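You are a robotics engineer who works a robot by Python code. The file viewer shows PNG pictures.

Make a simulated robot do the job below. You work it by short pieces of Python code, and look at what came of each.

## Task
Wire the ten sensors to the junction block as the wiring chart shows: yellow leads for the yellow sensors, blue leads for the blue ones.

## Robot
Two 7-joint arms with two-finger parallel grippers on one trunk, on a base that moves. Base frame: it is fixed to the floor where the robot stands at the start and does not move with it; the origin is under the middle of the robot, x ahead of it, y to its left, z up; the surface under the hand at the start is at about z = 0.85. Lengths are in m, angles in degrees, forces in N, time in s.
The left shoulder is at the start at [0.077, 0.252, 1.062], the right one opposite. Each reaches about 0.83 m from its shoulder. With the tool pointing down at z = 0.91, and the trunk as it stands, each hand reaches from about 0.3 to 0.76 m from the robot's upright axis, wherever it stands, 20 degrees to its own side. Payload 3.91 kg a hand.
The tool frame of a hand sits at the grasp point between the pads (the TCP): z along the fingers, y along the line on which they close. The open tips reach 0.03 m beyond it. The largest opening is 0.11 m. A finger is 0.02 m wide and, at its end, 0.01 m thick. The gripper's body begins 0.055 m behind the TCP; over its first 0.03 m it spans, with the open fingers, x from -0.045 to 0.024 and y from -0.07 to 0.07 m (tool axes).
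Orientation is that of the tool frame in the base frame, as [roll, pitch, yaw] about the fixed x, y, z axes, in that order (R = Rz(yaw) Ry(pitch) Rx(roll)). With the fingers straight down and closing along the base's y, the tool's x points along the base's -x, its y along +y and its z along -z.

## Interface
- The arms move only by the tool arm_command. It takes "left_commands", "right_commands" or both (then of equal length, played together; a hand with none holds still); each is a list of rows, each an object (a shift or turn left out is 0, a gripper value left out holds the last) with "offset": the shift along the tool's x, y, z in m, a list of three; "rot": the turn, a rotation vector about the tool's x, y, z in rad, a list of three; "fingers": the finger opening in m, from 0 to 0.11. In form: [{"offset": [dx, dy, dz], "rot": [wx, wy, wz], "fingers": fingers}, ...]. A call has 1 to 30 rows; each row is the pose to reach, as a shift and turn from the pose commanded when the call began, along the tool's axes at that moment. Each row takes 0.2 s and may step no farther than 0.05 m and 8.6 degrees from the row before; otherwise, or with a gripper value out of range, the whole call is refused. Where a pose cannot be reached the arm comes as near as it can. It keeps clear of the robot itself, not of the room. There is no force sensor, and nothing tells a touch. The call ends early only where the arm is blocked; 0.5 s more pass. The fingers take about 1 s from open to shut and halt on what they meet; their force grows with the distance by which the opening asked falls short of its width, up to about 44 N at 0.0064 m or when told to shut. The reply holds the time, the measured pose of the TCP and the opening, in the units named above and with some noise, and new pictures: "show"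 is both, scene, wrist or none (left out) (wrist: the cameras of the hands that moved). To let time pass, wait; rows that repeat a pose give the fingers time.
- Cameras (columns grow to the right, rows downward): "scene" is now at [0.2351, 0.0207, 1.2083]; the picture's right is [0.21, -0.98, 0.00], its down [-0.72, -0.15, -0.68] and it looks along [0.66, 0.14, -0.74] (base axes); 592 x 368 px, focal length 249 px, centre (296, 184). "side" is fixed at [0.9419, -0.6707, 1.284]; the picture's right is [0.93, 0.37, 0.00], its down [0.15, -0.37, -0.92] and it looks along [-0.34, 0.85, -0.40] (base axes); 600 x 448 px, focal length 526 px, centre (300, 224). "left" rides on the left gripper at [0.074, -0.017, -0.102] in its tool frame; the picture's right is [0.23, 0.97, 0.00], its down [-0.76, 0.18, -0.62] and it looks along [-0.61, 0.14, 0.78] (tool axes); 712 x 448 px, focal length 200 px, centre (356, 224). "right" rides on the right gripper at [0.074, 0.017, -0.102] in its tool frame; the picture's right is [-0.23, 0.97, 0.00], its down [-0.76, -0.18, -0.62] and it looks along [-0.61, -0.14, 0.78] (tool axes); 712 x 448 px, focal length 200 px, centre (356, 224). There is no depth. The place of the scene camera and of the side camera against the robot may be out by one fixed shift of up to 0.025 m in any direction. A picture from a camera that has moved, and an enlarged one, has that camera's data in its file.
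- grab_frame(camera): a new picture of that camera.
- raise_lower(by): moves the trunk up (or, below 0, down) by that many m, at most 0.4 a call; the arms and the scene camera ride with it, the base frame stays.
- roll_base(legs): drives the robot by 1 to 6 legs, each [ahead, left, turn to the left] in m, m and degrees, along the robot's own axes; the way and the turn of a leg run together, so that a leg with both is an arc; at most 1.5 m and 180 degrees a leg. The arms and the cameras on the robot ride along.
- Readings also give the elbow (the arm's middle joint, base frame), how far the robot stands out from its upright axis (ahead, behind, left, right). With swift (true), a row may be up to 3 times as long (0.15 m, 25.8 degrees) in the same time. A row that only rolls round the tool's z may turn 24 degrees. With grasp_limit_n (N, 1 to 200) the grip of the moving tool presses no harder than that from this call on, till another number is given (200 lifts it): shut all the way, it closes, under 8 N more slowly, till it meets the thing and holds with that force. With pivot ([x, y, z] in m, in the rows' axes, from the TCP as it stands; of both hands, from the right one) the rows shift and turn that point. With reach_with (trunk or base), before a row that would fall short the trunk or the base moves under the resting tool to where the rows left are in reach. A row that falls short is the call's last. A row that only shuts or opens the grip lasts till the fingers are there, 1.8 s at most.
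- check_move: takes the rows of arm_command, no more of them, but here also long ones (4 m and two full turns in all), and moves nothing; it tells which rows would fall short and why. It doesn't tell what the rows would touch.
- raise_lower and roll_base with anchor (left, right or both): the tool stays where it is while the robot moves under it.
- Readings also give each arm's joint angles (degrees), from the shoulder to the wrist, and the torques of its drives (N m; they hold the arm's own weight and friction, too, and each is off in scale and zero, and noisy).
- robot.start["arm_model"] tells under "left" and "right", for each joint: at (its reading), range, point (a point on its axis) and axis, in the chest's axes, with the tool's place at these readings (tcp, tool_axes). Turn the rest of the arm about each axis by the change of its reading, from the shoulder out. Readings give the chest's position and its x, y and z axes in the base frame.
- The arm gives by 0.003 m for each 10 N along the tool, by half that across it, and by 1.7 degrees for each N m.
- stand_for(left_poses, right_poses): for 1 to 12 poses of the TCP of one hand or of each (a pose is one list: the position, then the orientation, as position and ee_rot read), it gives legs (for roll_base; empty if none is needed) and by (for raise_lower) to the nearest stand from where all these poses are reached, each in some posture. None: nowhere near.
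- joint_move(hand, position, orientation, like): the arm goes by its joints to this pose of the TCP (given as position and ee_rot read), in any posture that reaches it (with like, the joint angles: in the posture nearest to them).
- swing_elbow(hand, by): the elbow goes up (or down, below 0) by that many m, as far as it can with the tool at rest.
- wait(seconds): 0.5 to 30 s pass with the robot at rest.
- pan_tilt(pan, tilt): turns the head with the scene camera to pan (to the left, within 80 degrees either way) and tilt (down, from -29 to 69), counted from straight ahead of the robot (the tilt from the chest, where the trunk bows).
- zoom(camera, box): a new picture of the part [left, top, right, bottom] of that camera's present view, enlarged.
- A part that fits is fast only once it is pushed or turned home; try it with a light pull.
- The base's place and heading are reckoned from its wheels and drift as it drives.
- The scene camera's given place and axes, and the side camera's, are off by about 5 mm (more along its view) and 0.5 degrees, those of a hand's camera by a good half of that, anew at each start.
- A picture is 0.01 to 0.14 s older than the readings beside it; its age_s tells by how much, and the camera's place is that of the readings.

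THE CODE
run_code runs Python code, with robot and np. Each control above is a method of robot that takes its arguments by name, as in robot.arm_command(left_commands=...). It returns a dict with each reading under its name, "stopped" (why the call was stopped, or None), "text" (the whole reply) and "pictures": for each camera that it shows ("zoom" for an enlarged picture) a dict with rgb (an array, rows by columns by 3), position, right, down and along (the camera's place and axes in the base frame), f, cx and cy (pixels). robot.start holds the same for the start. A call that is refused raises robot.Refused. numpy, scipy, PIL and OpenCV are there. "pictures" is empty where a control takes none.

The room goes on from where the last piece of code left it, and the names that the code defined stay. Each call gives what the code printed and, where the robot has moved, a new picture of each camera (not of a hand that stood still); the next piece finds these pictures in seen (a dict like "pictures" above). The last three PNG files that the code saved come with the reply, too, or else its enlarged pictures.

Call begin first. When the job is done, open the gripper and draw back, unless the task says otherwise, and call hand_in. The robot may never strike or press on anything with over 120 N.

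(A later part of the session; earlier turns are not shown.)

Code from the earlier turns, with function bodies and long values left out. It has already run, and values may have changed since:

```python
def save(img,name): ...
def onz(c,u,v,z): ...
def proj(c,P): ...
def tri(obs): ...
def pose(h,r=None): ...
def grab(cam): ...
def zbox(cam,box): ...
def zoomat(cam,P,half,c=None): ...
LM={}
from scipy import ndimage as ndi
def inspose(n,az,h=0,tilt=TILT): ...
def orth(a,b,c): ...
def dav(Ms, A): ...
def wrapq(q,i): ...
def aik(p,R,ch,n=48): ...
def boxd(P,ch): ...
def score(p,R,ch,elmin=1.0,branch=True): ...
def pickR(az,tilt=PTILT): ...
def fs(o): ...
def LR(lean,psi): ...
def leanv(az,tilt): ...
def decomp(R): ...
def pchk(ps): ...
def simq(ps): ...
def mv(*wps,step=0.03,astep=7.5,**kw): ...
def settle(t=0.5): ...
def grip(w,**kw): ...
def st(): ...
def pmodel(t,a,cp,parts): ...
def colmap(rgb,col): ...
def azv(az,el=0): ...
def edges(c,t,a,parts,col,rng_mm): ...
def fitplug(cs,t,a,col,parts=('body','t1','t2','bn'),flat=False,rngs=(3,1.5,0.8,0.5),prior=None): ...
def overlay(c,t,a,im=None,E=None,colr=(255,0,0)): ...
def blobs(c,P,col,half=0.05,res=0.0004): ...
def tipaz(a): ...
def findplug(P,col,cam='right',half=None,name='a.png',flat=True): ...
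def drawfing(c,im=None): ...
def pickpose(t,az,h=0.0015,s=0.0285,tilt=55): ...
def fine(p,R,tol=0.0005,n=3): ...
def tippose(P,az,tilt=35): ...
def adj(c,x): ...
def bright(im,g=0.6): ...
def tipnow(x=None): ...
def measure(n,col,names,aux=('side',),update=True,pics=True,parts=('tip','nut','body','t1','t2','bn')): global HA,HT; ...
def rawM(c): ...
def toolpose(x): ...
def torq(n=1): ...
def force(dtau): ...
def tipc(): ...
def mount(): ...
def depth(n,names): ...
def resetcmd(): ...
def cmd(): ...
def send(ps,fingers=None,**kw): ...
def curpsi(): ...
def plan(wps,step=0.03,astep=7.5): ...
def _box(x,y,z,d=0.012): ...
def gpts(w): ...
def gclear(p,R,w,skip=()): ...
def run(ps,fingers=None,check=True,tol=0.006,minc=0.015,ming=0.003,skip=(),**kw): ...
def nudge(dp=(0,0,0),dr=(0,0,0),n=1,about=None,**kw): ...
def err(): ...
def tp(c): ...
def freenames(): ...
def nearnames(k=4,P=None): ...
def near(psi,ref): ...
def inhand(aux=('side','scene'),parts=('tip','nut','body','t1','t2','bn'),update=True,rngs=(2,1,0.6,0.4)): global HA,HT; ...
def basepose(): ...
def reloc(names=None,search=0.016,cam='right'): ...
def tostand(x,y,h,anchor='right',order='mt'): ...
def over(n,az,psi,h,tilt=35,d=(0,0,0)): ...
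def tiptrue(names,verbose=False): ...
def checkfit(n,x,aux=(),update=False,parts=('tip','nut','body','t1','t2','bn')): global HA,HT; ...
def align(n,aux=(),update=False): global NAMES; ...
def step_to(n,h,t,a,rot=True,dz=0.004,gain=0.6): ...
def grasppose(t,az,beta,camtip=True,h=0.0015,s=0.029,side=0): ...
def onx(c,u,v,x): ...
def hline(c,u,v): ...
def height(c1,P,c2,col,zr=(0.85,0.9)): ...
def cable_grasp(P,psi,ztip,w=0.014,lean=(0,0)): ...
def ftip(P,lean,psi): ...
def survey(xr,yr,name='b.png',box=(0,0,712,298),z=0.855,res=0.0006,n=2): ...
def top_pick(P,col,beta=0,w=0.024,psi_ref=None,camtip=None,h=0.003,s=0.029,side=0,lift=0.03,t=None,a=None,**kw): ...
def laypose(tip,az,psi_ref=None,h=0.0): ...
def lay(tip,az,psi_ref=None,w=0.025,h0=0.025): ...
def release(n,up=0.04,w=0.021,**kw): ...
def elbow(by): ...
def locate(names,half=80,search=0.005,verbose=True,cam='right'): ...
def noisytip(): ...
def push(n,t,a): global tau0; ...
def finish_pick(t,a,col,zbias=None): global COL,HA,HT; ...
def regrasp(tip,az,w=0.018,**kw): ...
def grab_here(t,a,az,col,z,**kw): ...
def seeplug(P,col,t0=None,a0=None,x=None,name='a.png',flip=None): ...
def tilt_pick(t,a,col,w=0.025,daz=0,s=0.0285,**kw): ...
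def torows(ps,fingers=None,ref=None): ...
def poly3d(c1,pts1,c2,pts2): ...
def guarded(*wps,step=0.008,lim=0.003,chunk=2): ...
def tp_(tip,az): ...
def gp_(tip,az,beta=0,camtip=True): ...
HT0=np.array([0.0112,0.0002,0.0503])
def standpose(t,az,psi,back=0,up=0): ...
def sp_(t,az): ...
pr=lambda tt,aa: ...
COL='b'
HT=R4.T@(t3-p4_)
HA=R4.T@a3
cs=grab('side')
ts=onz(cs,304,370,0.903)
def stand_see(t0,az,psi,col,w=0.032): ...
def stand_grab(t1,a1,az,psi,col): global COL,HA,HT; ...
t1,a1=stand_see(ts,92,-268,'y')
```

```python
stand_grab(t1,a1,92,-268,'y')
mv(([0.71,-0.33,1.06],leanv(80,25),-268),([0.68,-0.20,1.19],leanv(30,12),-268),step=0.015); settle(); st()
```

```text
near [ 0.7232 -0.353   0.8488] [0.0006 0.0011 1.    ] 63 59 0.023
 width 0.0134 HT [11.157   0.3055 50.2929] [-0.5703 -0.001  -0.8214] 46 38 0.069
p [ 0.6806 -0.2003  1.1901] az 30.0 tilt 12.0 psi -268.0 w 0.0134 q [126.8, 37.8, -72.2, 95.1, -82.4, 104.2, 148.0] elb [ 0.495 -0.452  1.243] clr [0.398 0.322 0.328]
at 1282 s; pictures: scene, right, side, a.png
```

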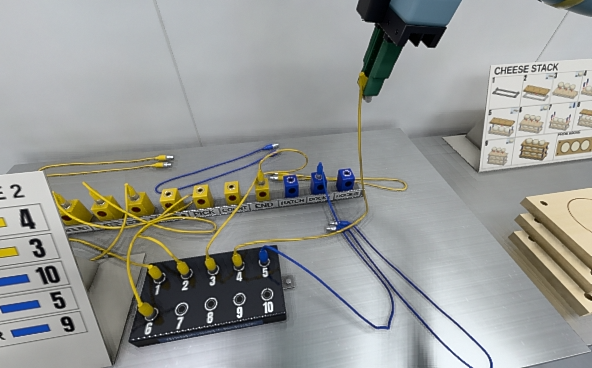

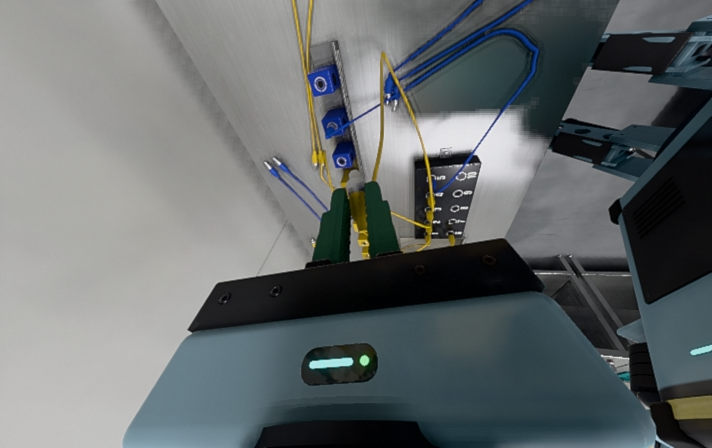

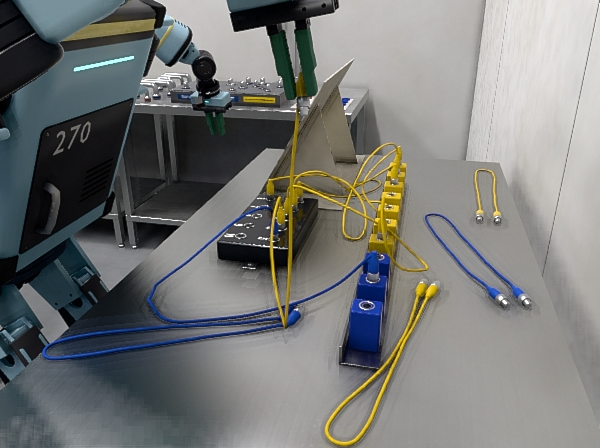

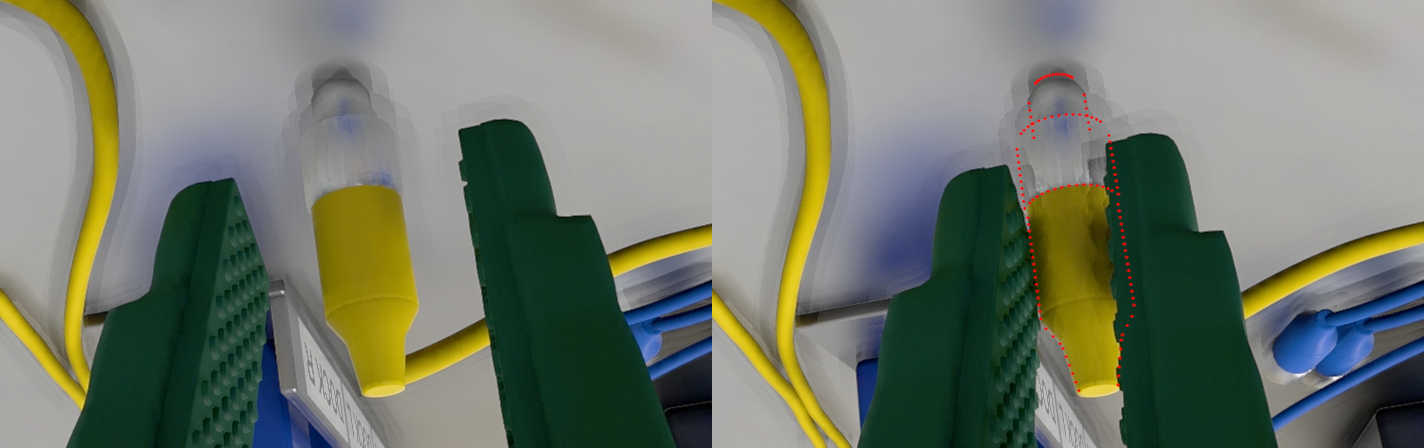

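```python
mv(([0.69,-0.16,1.20],leanv(20,10),-130),([0.70,-0.12,1.19],leanv(15,15),10)); settle()
mv(over('COUNT',12,12,0.13,d=(-0.03,-0.04,0)),over('COUNT',12,12,0.06),step=0.012); settle(); reloc(['COUNT','PICK','ZONEB','HATCH','DOCKR','p8','p9']); st()
save(bright(zoomat('right',LM['COUNT']+[0,0,0.02],130)['rgb'],0.7),'a.png')
save(bright(zbox('side',[280,150,460,300])['rgb']),'b.png')
```

```text
reloc ['COUNT', 'PICK', 'ZONEB'] [ 1.4  0.1 -0.7] [-0.01  0.01 -0.05] res 0.02 base [ 0.163 -0.021  0.152]
p [0.7601 0.0325 1.0198] az 11.9 tilt 35.0 psi 11.9 w 0.0134 q [112.1, 7.3, -87.6, 84.3, -123.7, 77.8, -111.8] elb [ 0.556 -0.284  1.162] clr [0.142 0.242 0.29 ]
at 1298 s; pictures: scene, right, side, a.png, b.png
```

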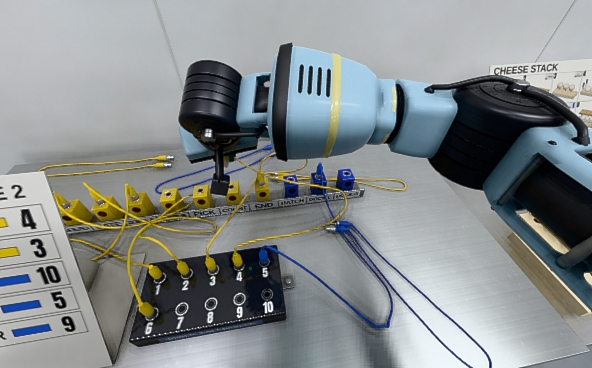

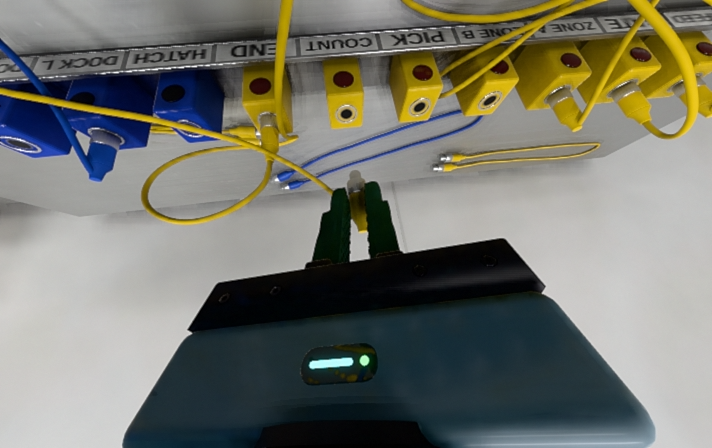

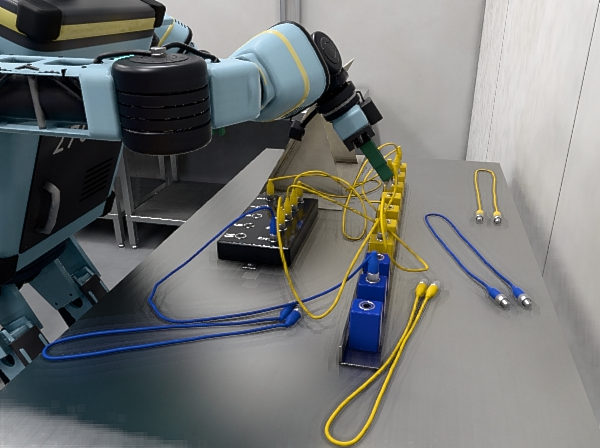

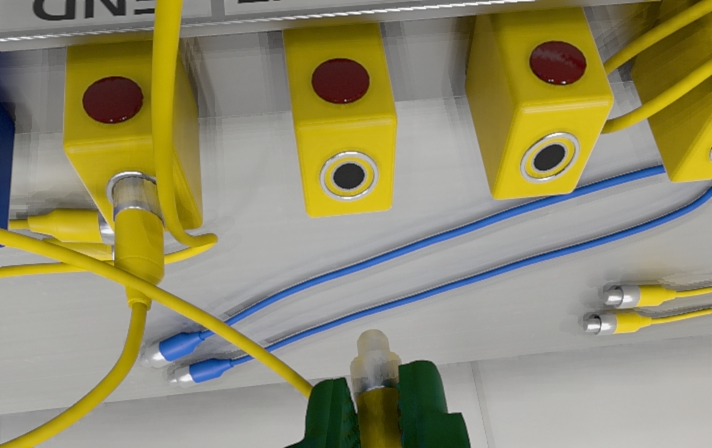

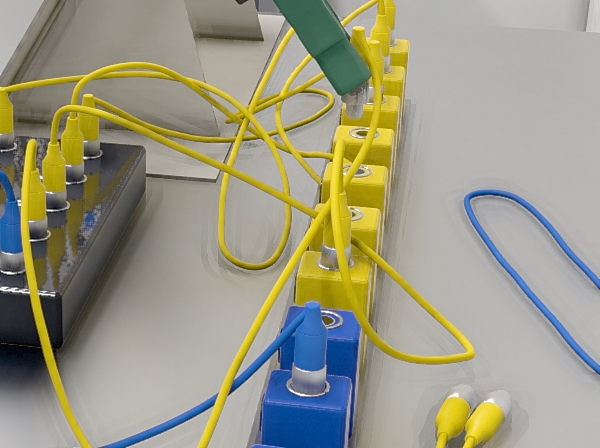

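```python
mv(over('COUNT',12,12,0.018),step=0.01); t,a=align('COUNT',aux=('side',),update=False)
```

```text
locate ['COUNT', 'PICK', 'HATCH', 'ZONEB'] shift mm [-0.03 -0.72 -0.26] deg [0.03 0.08 0.03] res 36.9
 fit 102 63 0.182 change mm [-0.04 -0.09  0.33] tip-socket [-1.58 -0.86 17.28] lean [-1.4 -0.7]
 at [ 0.04 -0.18  9.1 ] [-0.1  0.2] ['COUNT', 'PICK', 'ZONEB']
 at [0.34 0.16 3.83] [0.  0.2] ['COUNT', 'PICK', 'ZONEB']
 fit 96 55 0.142 change mm [-0.02 -0.21  0.35] tip-socket [ 0.32 -0.05  4.18] lean [-1.4  0.3]
at 1303 s; pictures: scene, right, side, m.png
```

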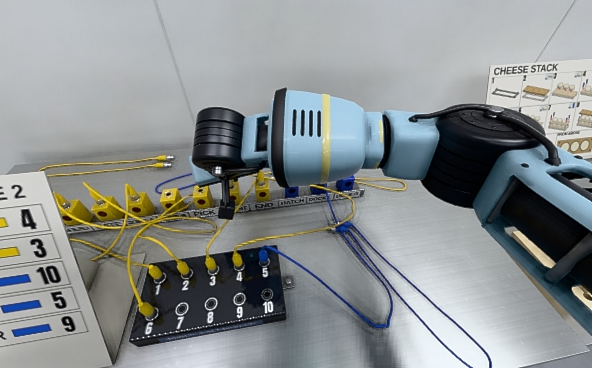

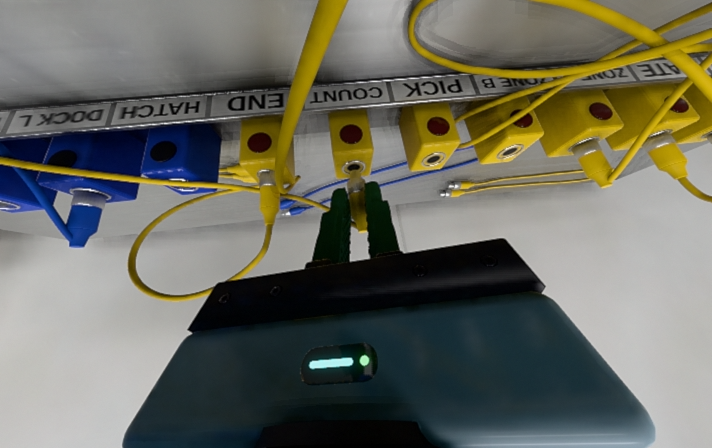

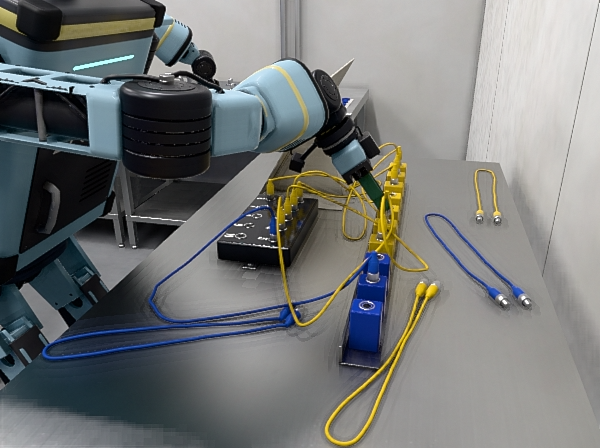

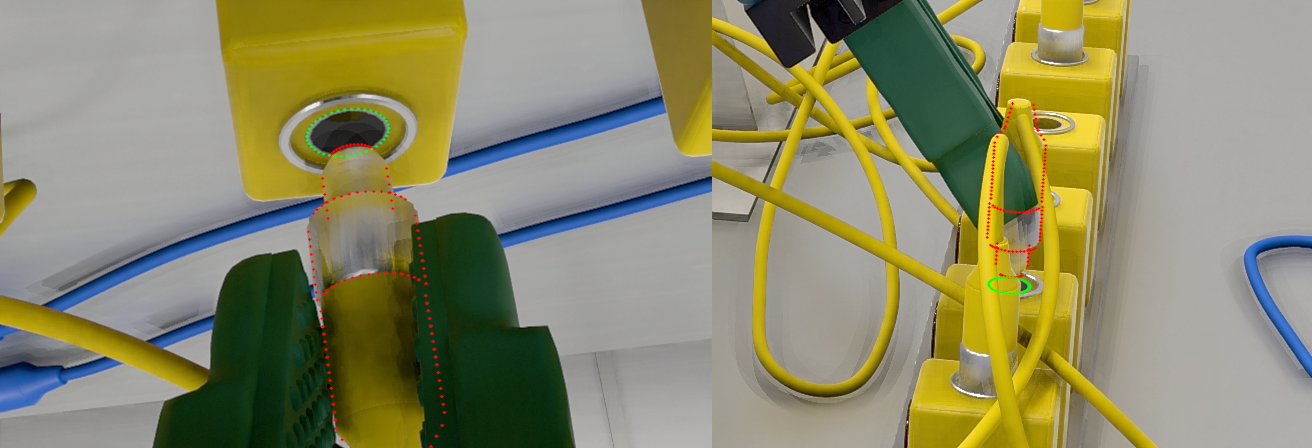

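```python
push('COUNT',t,a); release('COUNT',up=0.08); st()
save(bright(zbox('side',[280,150,460,330])['rgb']),'b.png')
```

```text
enter [ 0.33 -0.09 -4.1 ] F [ 1.  -1.   5.2] 2
 cmd -11.2 [ 0.45 -0.   -5.38] F [ 2.8 -1.4  9.2] 2
 cmd -15.4 [  0.73   0.08 -10.14] F [ 0.1 -1.9  9.8] 2
 cmd -19.6 [ 0.54  0.01 -9.98] F [ 0.8 -1.5 15.1] 2
 pull [  0.42  -0.02 -10.  ] F [-1.5 -0.6 -5.8]
p [0.7333 0.0291 1.0661] az 11.5 tilt 34.8 psi 12.1 w 0.0212 q [117.0, 8.6, -85.3, 90.1, -119.3, 83.6, -109.8] elb [ 0.553 -0.291  1.194] clr [0.136 0.273 0.317]
at 1315 s; pictures: scene, right, side, m.png, b.png
```

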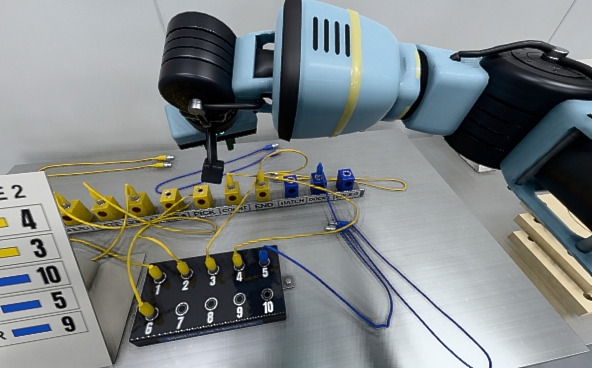

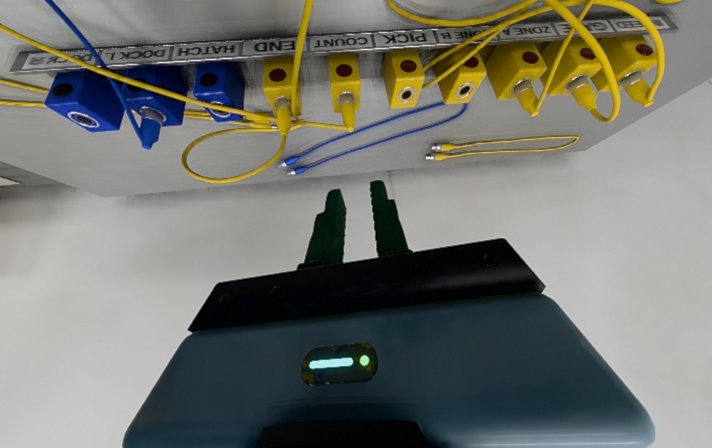

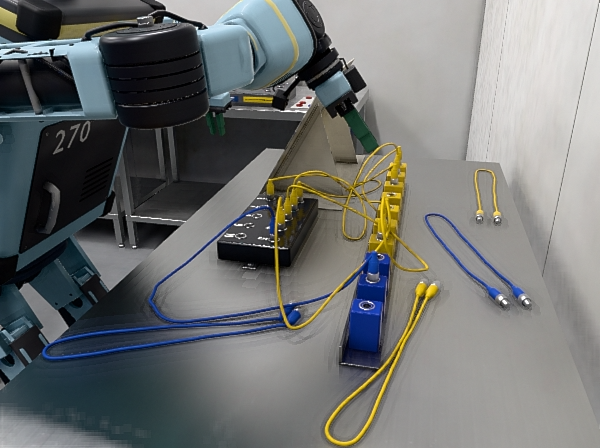

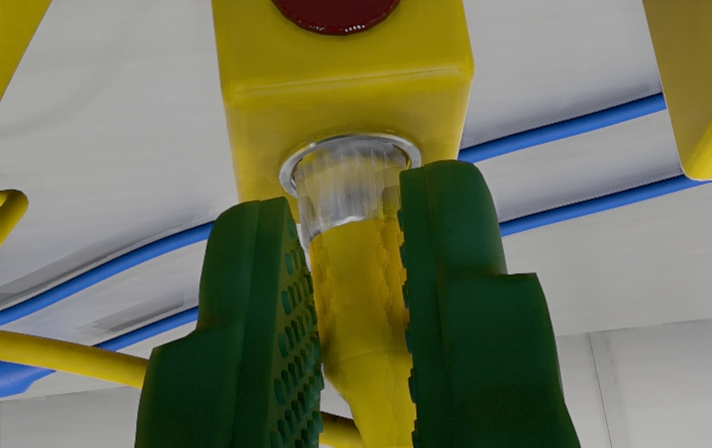

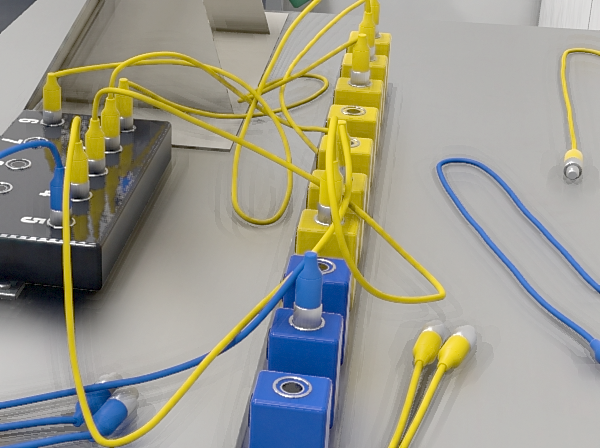

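```python
mv(([0.72,-0.10,1.14],leanv(10,25),-60))
tostand(0.21,-0.03,12)
mv(([0.84,-0.14,1.06],leanv(10,10),-100),fingers=0.014); settle(); reloc(['HATCH','DOCKR','PICK','ZONEB','p9','p10'])
survey((0.7,1.05),(-0.3,0.15),'b.png',res=0.0005); st()
```

```text
base [ 0.214 -0.029 11.952] None
Traceback (most recent call last):
  File "code180", line 4, in <module>
    mv(([0.84,-0.14,1.06],leanv(10,10),-100),fingers=0.014); settle(); reloc(['HATCH','DOCKR','PICK','ZONEB','p9','p10'])
                                                                       ~~~~~^^^^^^^^^^^^^^^^^^^^^^^^^^^^^^^^^^^^^^^^^^^^^
  File "code40", line 6, in reloc
    if len(ob)<2: raise RuntimeError('reloc: too few rings')
                  ^^^^^^^^^^^^^^^^^^^^^^^^^^^^^^^^^^^^^^^^^^
RuntimeError: reloc: too few rings
at 1324 s; pictures: scene, right, left, side, 3035_zoom.png, 3036_zoom.png, 3037_zoom.png
```

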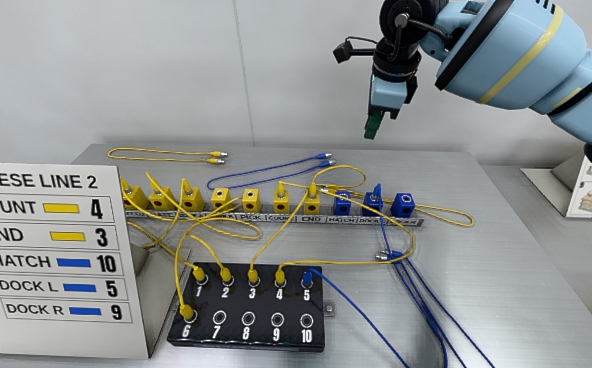

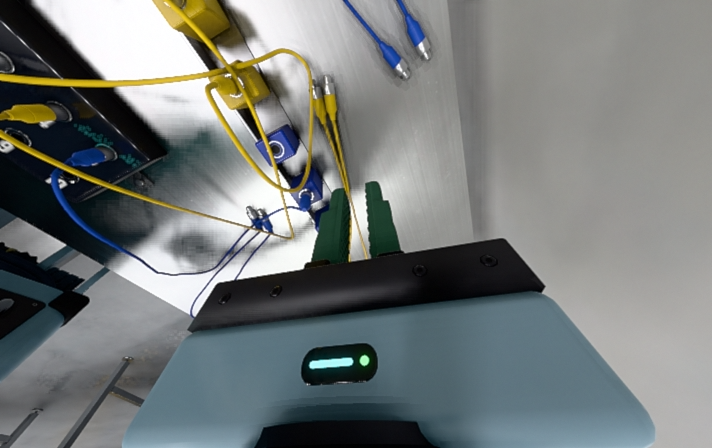

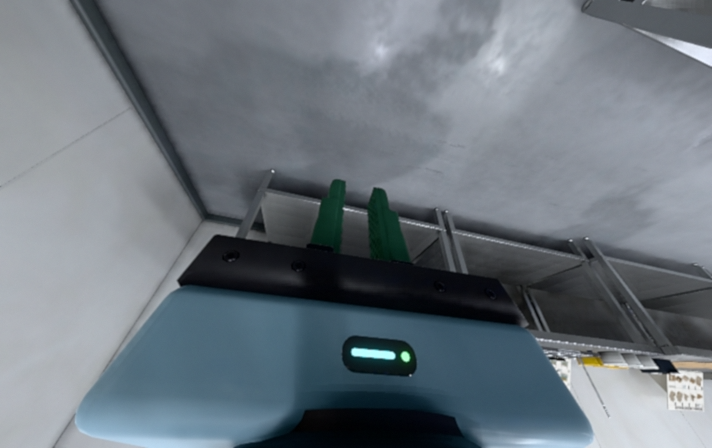

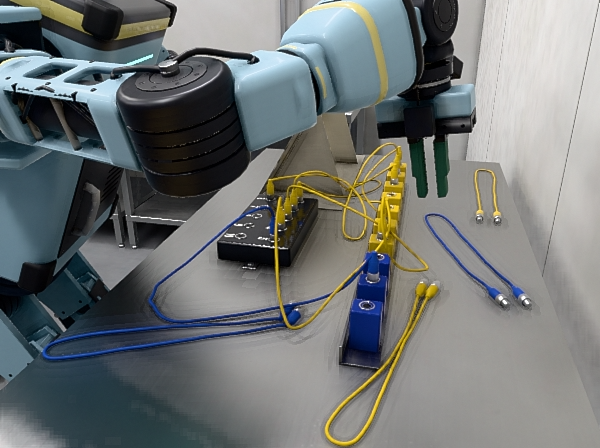

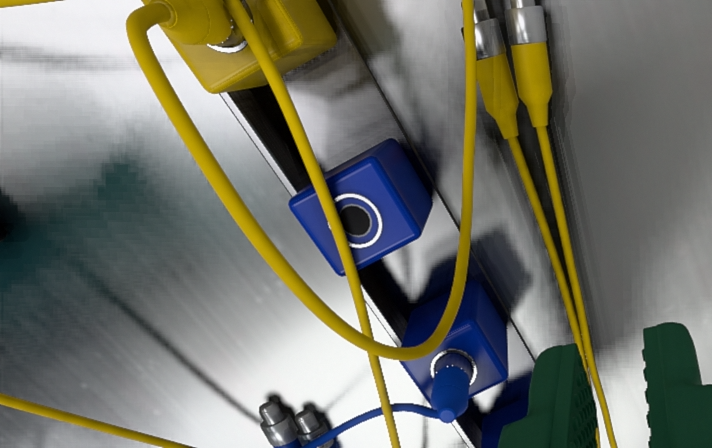

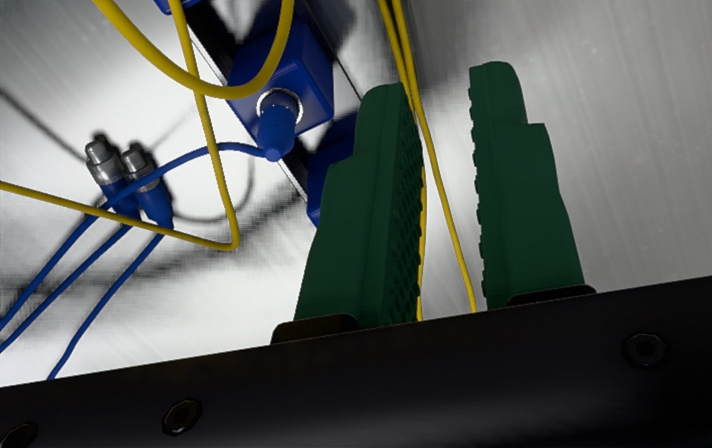

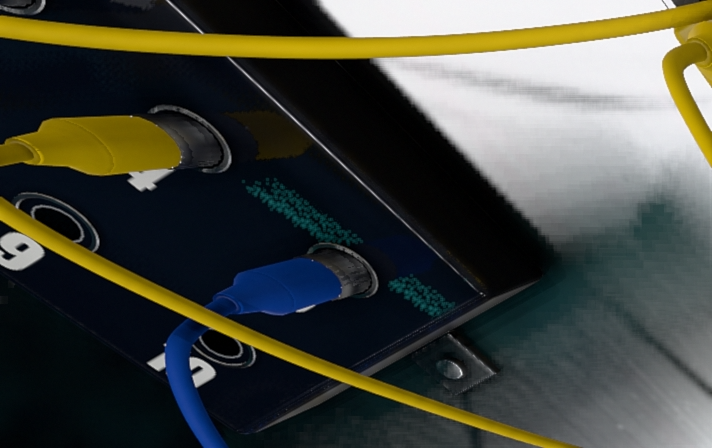

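```python
mv(([0.78,-0.33,1.06],leanv(0,15),-170)); settle()
try: reloc(['HATCH','DOCKR','p9','p10','p8'])
except RuntimeError as e: print(e)
mv(([0.76,-0.40,0.99],(0,0),-150)); settle()
survey((0.65,0.92),(-0.5,-0.2),'b.png',res=0.0004); st()
```

```text
reloc ['DOCKR', 'p9'] [-1.6 -1.4 -0.7] [-0.04 -0.03 -0.17] res 0.01 base [ 0.213 -0.028 11.784]
p [ 0.761  -0.4025  0.9888] az 0.0 tilt 0.0 psi -150.0 w 0.0143 q [95.5, 74.8, -66.5, 97.7, -93.7, 96.6, 3.7] elb [ 0.49  -0.548  1.146] clr [0.492 0.225 0.194]
at 1330 s; pictures: scene, right, side, b.png
```

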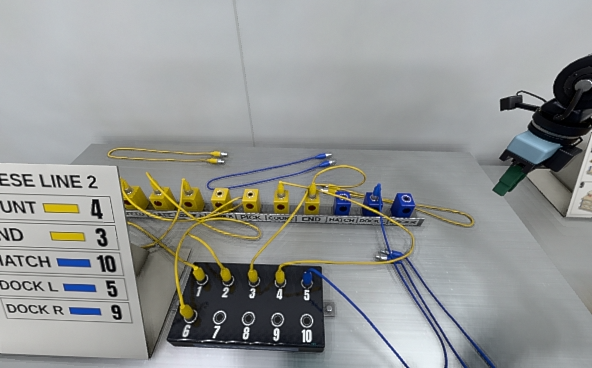

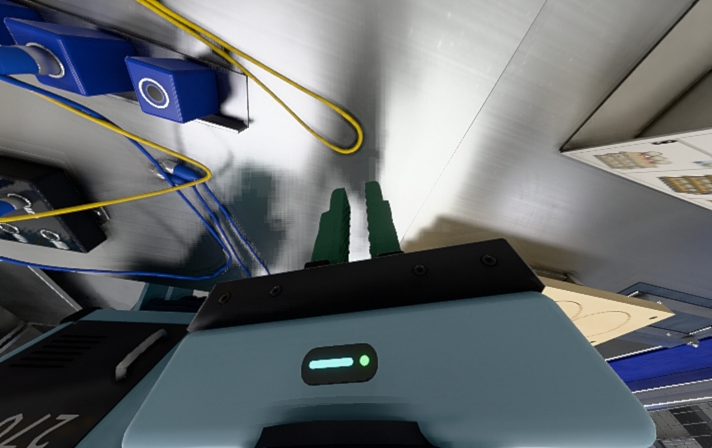

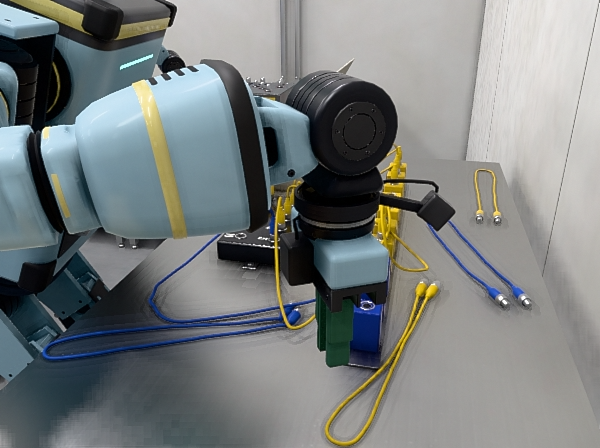

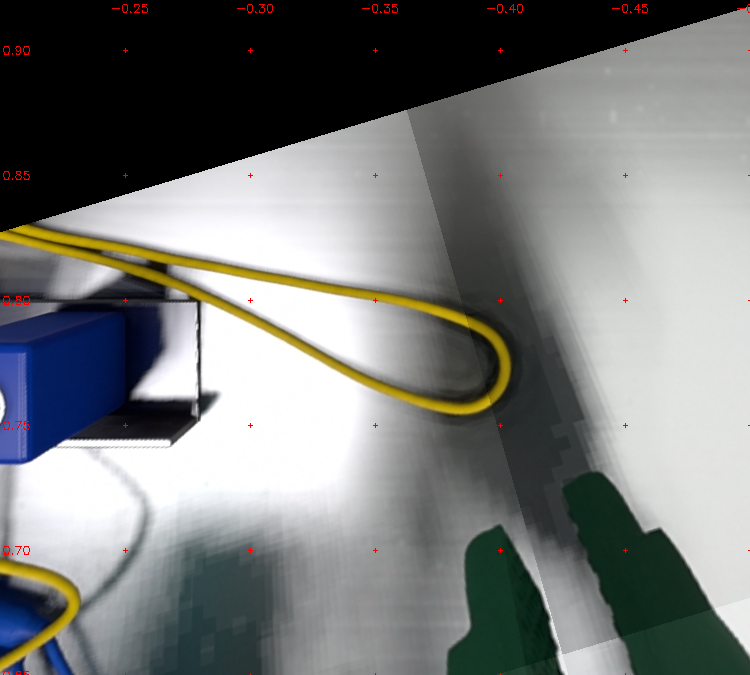

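```python
cz=zoomat('right',np.array([0.774,-0.40,0.852]),60); 
m=colmap(cz['rgb'],'y')>0.35; vv,uu=np.nonzero(m); Q=np.array([onz(cz,u+.5,v+.5,0.851) for u,v in zip(uu[::7],vv[::7])])
k=(np.abs(Q[:,0]-0.775)<0.002)&(Q[:,1]<-0.39); P=Q[k].mean(0); print(P)
cs=zoomat('side',P,60); print(height(cz,P,cs,'y',(0.84,0.88)))
cable_grasp([P[0],P[1]+0.001],-182,0.8497); st()
```

```text
[ 0.775  -0.4021  0.851 ]
[array([ 0.775 , -0.4021,  0.851 ])]
width 0.0026 bias [ 0.353  -0.7827  0.0321]
p [ 0.7748 -0.3999  0.9007] az 0.0 tilt 0.0 psi -182.0 w 0.0024 q [88.9, 71.5, -71.8, 92.4, -97.6, 85.1, 33.7] elb [ 0.501 -0.537  1.123] clr [0.492 0.18  0.183]
at 1337 s; pictures: scene, right, side, a.png
```

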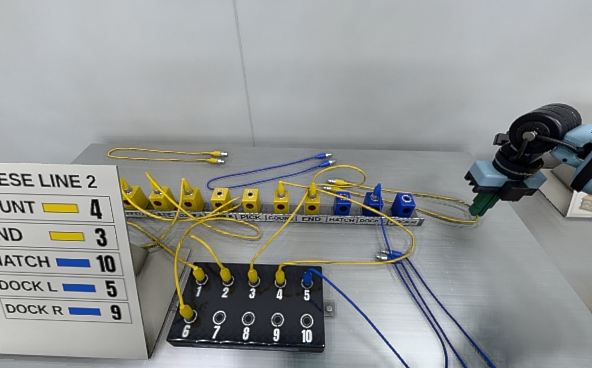

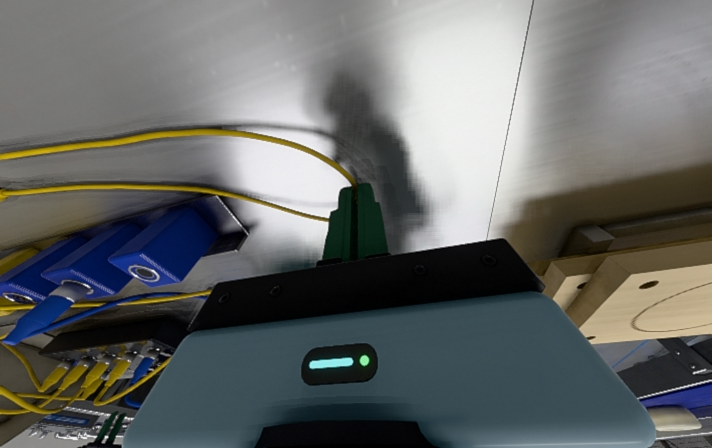

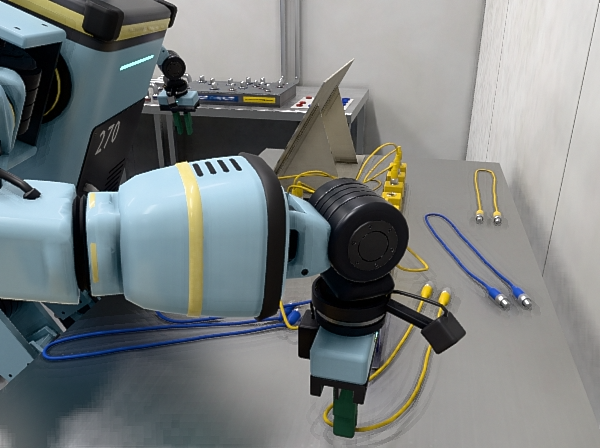

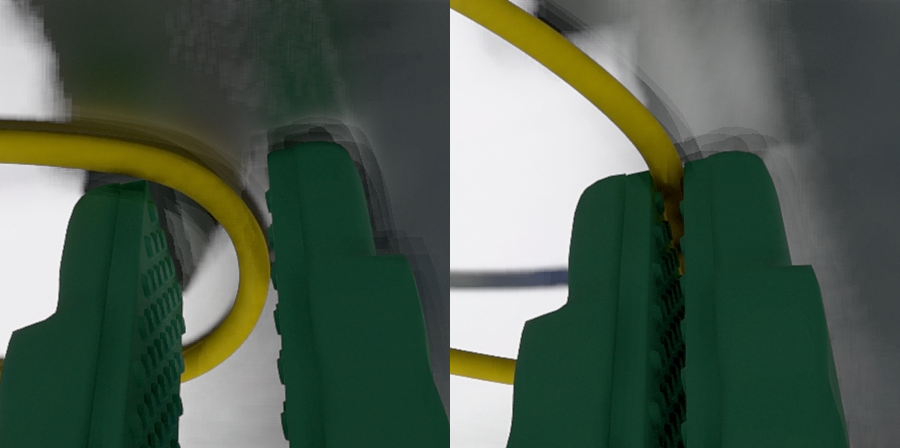

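```python
guarded(ftip([0.76,-0.46,0.90],(0,0),-190),ftip([0.68,-0.475,0.91],(0,0),-210),step=0.01,lim=0.005,chunk=5); settle(); st()
```

```text
lag mm [np.float64(2.0), np.float64(2.0), np.float64(1.8), np.float64(1.5)]
p [ 0.6808 -0.475   0.9412] az 0.0 tilt 0.0 psi -210.0 w 0.0025 q [85.2, 93.5, -69.5, 108.3, -90.7, 82.0, 56.9] elb [ 0.397 -0.588  1.174] clr [0.492 0.224 0.291]
at 1343 s; pictures: scene, right, side
```

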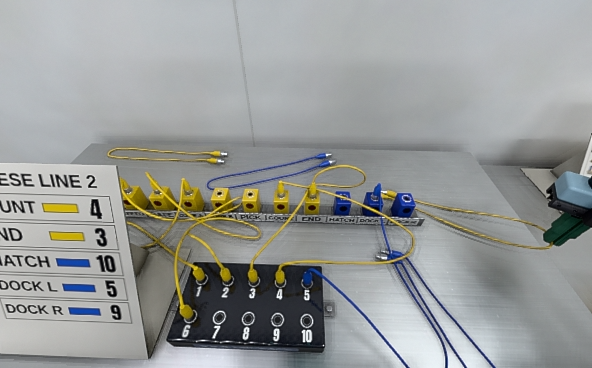

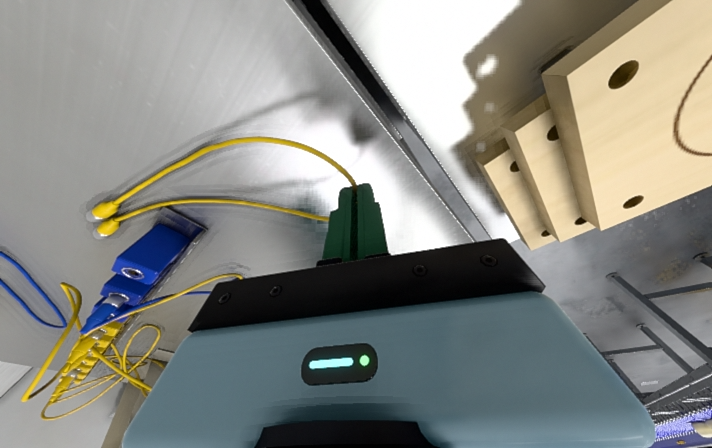

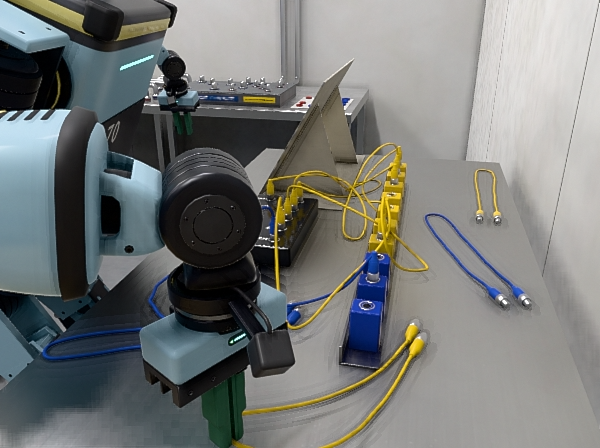

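```python
guarded(ftip([0.59,-0.475,0.91],(0,0),-232),ftip([0.50,-0.455,0.90],(0,0),-250),step=0.01,lim=0.005,chunk=5); settle(); st()
save(bright(zbox('side',[280,300,460,448])['rgb']),'b.png')
```

```text
lag mm [np.float64(2.6), np.float64(1.7), np.float64(1.8), np.float64(2.5)]
p [ 0.5022 -0.4546  0.9315] az 0.0 tilt 0.0 psi -250.0 w 0.0025 q [87.9, 122.2, -84.9, 141.1, -94.8, 69.0, 102.2] elb [ 0.245 -0.584  1.234] clr [0.491 0.217 0.493]
at 1349 s; pictures: scene, right, side, b.png
```

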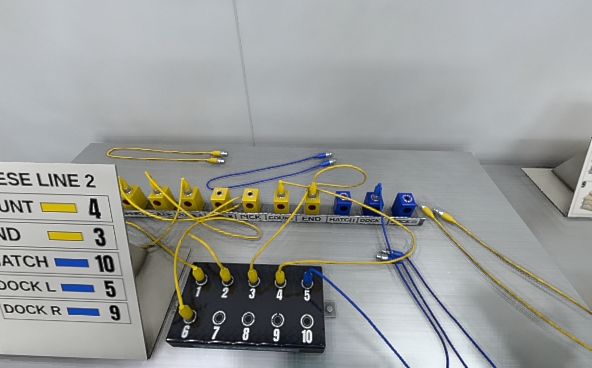

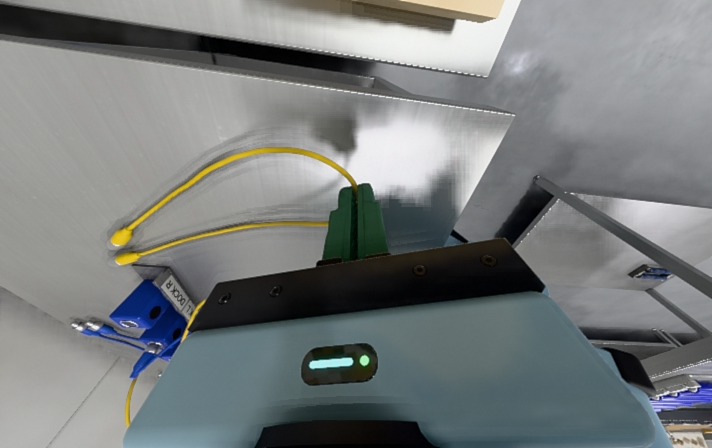

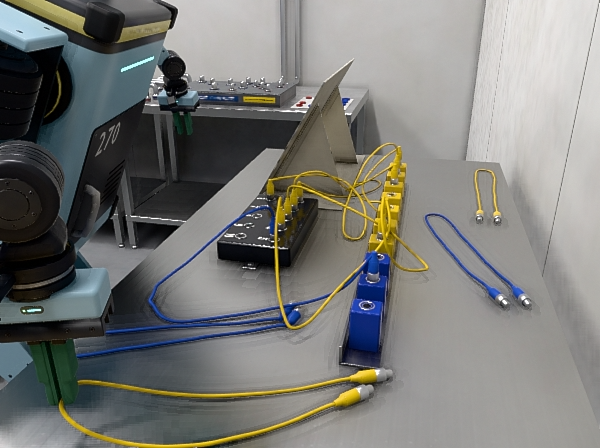

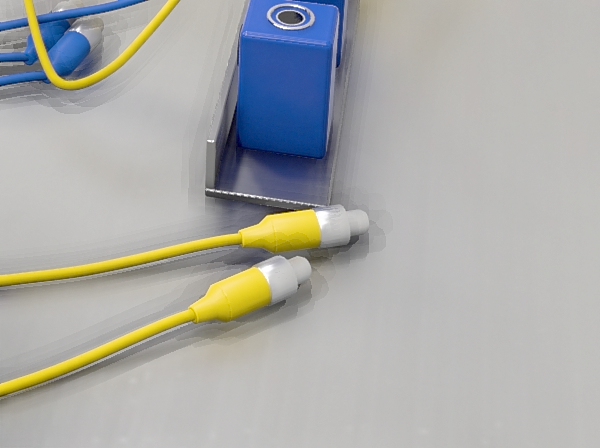

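```python
mv(ftip([0.485,-0.44,0.875],(0,0),-275),ftip([0.48,-0.435,0.858],(0,0),-277),step=0.005,astep=3); settle()
save(bright(zbox('side',[250,300,460,448])['rgb']),'b.png')
grip(0.014); settle(); nudge([0,0,0.08],n=3); settle()
save(bright(zbox('side',[250,300,460,448])['rgb']),'c.png'); st()
```

```text
Traceback (most recent call last):
  File "code185", line 2, in <module>
    mv(ftip([0.485,-0.44,0.875],(0,0),-275),ftip([0.48,-0.435,0.858],(0,0),-277),step=0.005,astep=3); settle()
    ~~^^^^^^^^^^^^^^^^^^^^^^^^^^^^^^^^^^^^^^^^^^^^^^^^^^^^^^^^^^^^^^^^^^^^^^^^^^^^^^^^^^^^^^^^^^^^^^
  File "code27", line 50, in mv
    def mv(*wps,step=0.03,astep=7.5,**kw): run(plan(wps,step,astep),**kw)
                                           ~~~^^^^^^^^^^^^^^^^^^^^^^^^^^^
  File "code37", line 43, in run
    if 'every row is in reach' not in t: raise RuntimeError('CHECK '+t)
                                         ^^^^^^^^^^^^^^^^^^^^^^^^^^^^^^
RuntimeError: CHECK right hand would fall short: row 14 (row 14: joint 4 at its end (1 is at the shoulder); short by 0.005 m and 1.0 degrees; the last pose is in reach with the trunk moved by 0.05 m; with reach_with the robot looks for a place from which the rows are in reach)
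at 1349 s; pictures: scene, side
```

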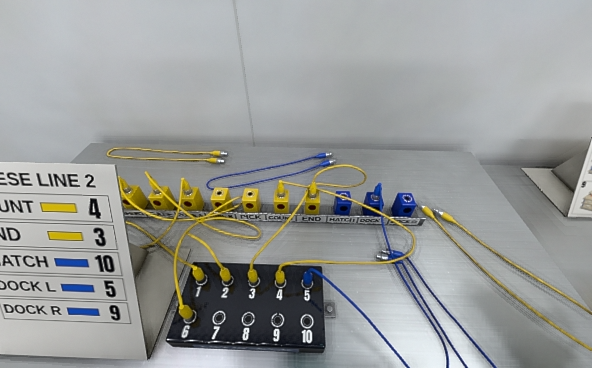

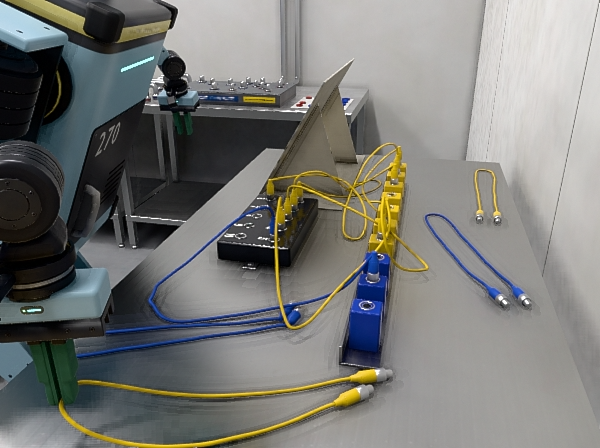

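```python
tostand(0.13,-0.03,0,order='tm')
mv(ftip([0.485,-0.44,0.875],(0,0),-275),ftip([0.48,-0.435,0.858],(0,0),-277),step=0.005,astep=3); settle()
save(bright(zbox('side',[250,300,460,448])['rgb']),'b.png')
grip(0.014); settle(); nudge([0,0,0.08],n=3); settle()
save(bright(zbox('side',[250,300,460,448])['rgb']),'c.png'); st()
```

```text
base [ 0.128 -0.027  0.384] None
p [ 0.481  -0.4349  0.9673] az 0.0 tilt 0.0 psi -277.0 w 0.0143 q [87.7, 87.8, -65.1, 128.3, -91.5, 89.6, 137.3] elb [ 0.227 -0.611  1.157] clr [0.575 0.238 0.515]
at 1360 s; pictures: scene, right, left, side, b.png, c.png
```

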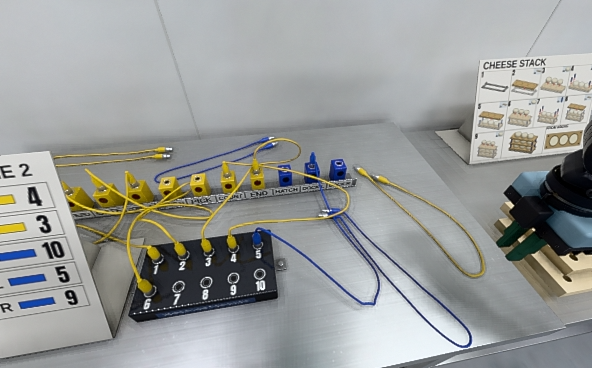

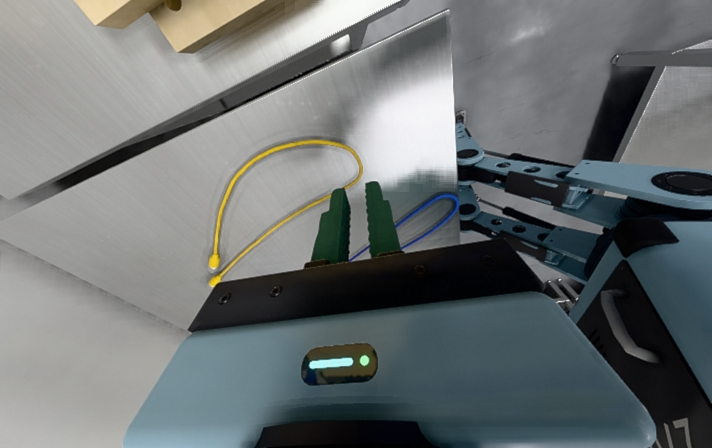

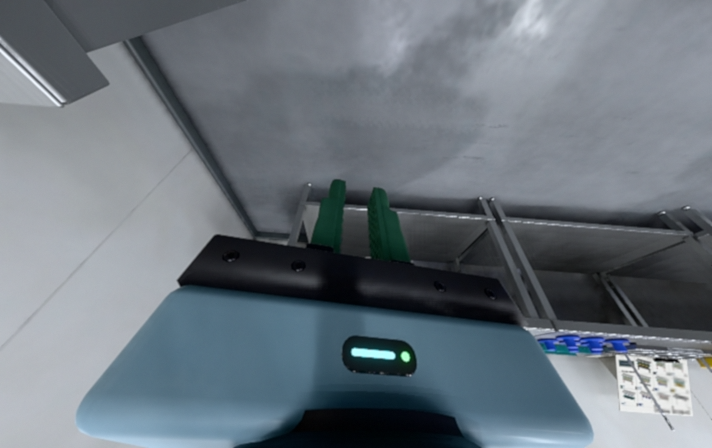

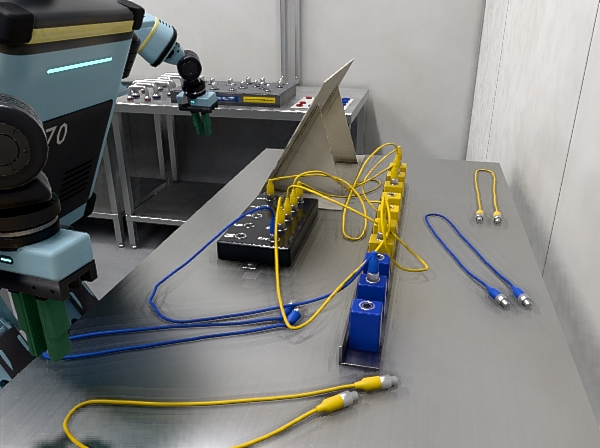

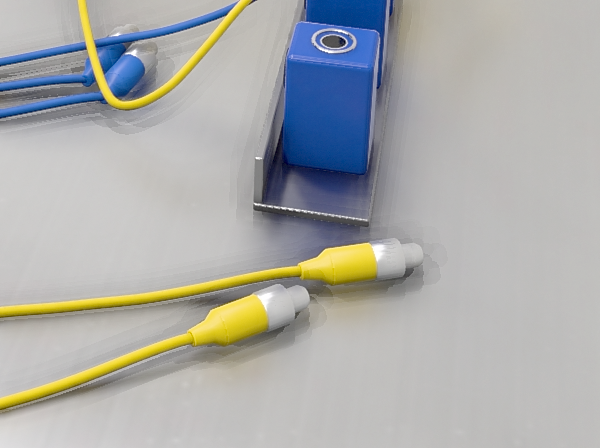

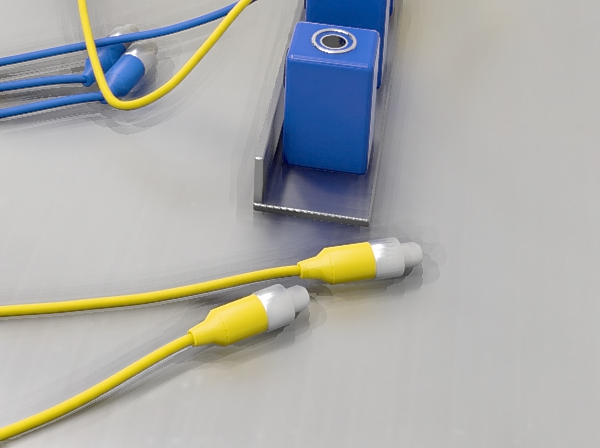

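```python
cs=grab('side'); tip=onz(cs,358,397,0.8573); rear=onz(cs,317,409,0.8573); print(tip,rear)
a=(rear-tip)/np.linalg.norm(rear-tip); t=tip; az=tipaz(a); print(az)
mv(([0.60,-0.40,1.02],leanv(45,15),-180),fingers=0.021)
pp,l,psi=pickpose(t,az,0.07); mv((pp,l,near(psi,-140))); settle()
try: reloc(['HATCH','DOCKR','p9','p10','p8'])
except RuntimeError as e: print(e)
t,a,z=seeplug(t+a*0.025,'y',t,a); st()
```

```text
[ 0.7817 -0.338   0.8573] [ 0.7411 -0.3666  0.8573]
35.07357154425135
reloc: too few rings
 plug body [ 0.7557 -0.3534] az 40.8 65 60 0.061
p [ 0.7434 -0.3658  0.9475] az 35.1 tilt 55.0 psi -144.9 w 0.0214 q [79.0, 64.8, -62.8, 95.0, -93.5, 32.2, -14.0] elb [ 0.33  -0.569  1.082] clr [0.555 0.144 0.312]
at 1366 s; pictures: scene, right, side, a.png
```

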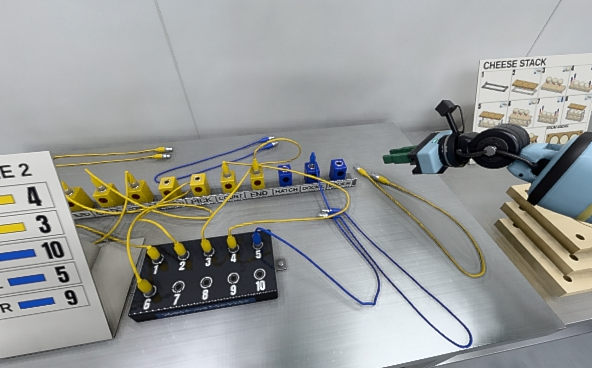

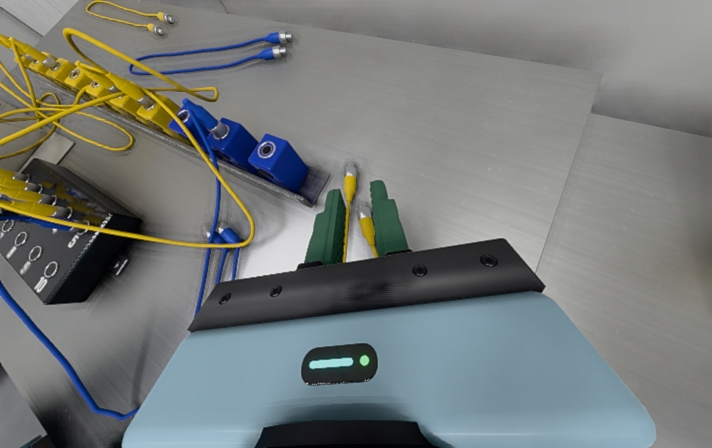

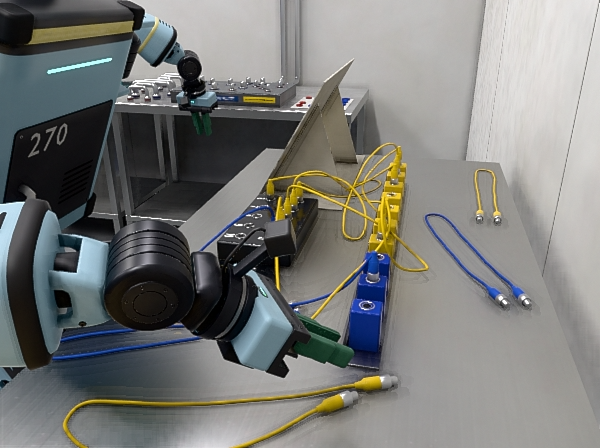

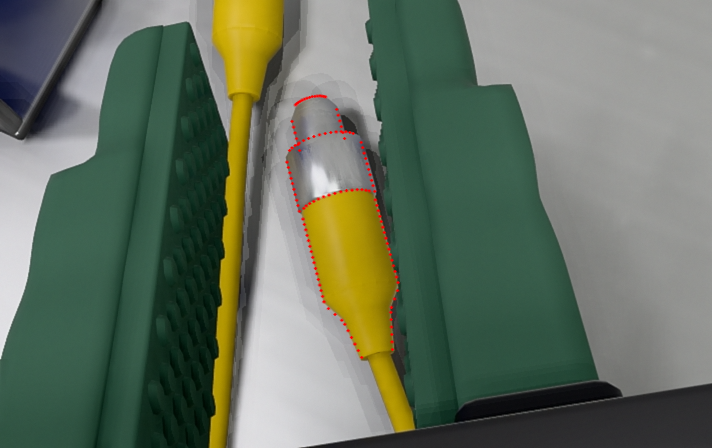

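```python
elbow(0.07); st()
tilt_pick(t,a,'y',w=0.0198); st()
```

```text
p [ 0.7441 -0.3663  0.9462] az 35.1 tilt 55.0 psi -144.9 w 0.0214 q [110.6, 66.3, -104.4, 95.2, -80.4, 18.3, -15.3] elb [ 0.346 -0.574  1.149] clr [0.554 0.151 0.313]
 plug body [ 0.7546 -0.3539] az 40.6 46 41 0.028
 plug body [ 0.7556 -0.3543] az 39.6 64 49 0.083
locate ['DOCKR'] shift mm [1.29 0.03 0.11] deg [ 0.   -0.01 -0.01] res 0.1
 plug body [ 0.7568 -0.354 ] az 39.4 44 40 0.094
 width 0.0135 HT [12.7206  0.3131 49.4476] HA [-0.5707 -0.0019 -0.8212] corner h -1.1
p [ 0.7447 -0.3649  0.905 ] az 39.6 tilt 55.0 psi -140.4 w 0.0135 q [99.6, 63.7, -97.2, 88.3, -60.3, 19.2, -42.1] elb [ 0.352 -0.566  1.12 ] clr [0.563 0.108 0.305]
at 1375 s; pictures: scene, right, side, a.png
```

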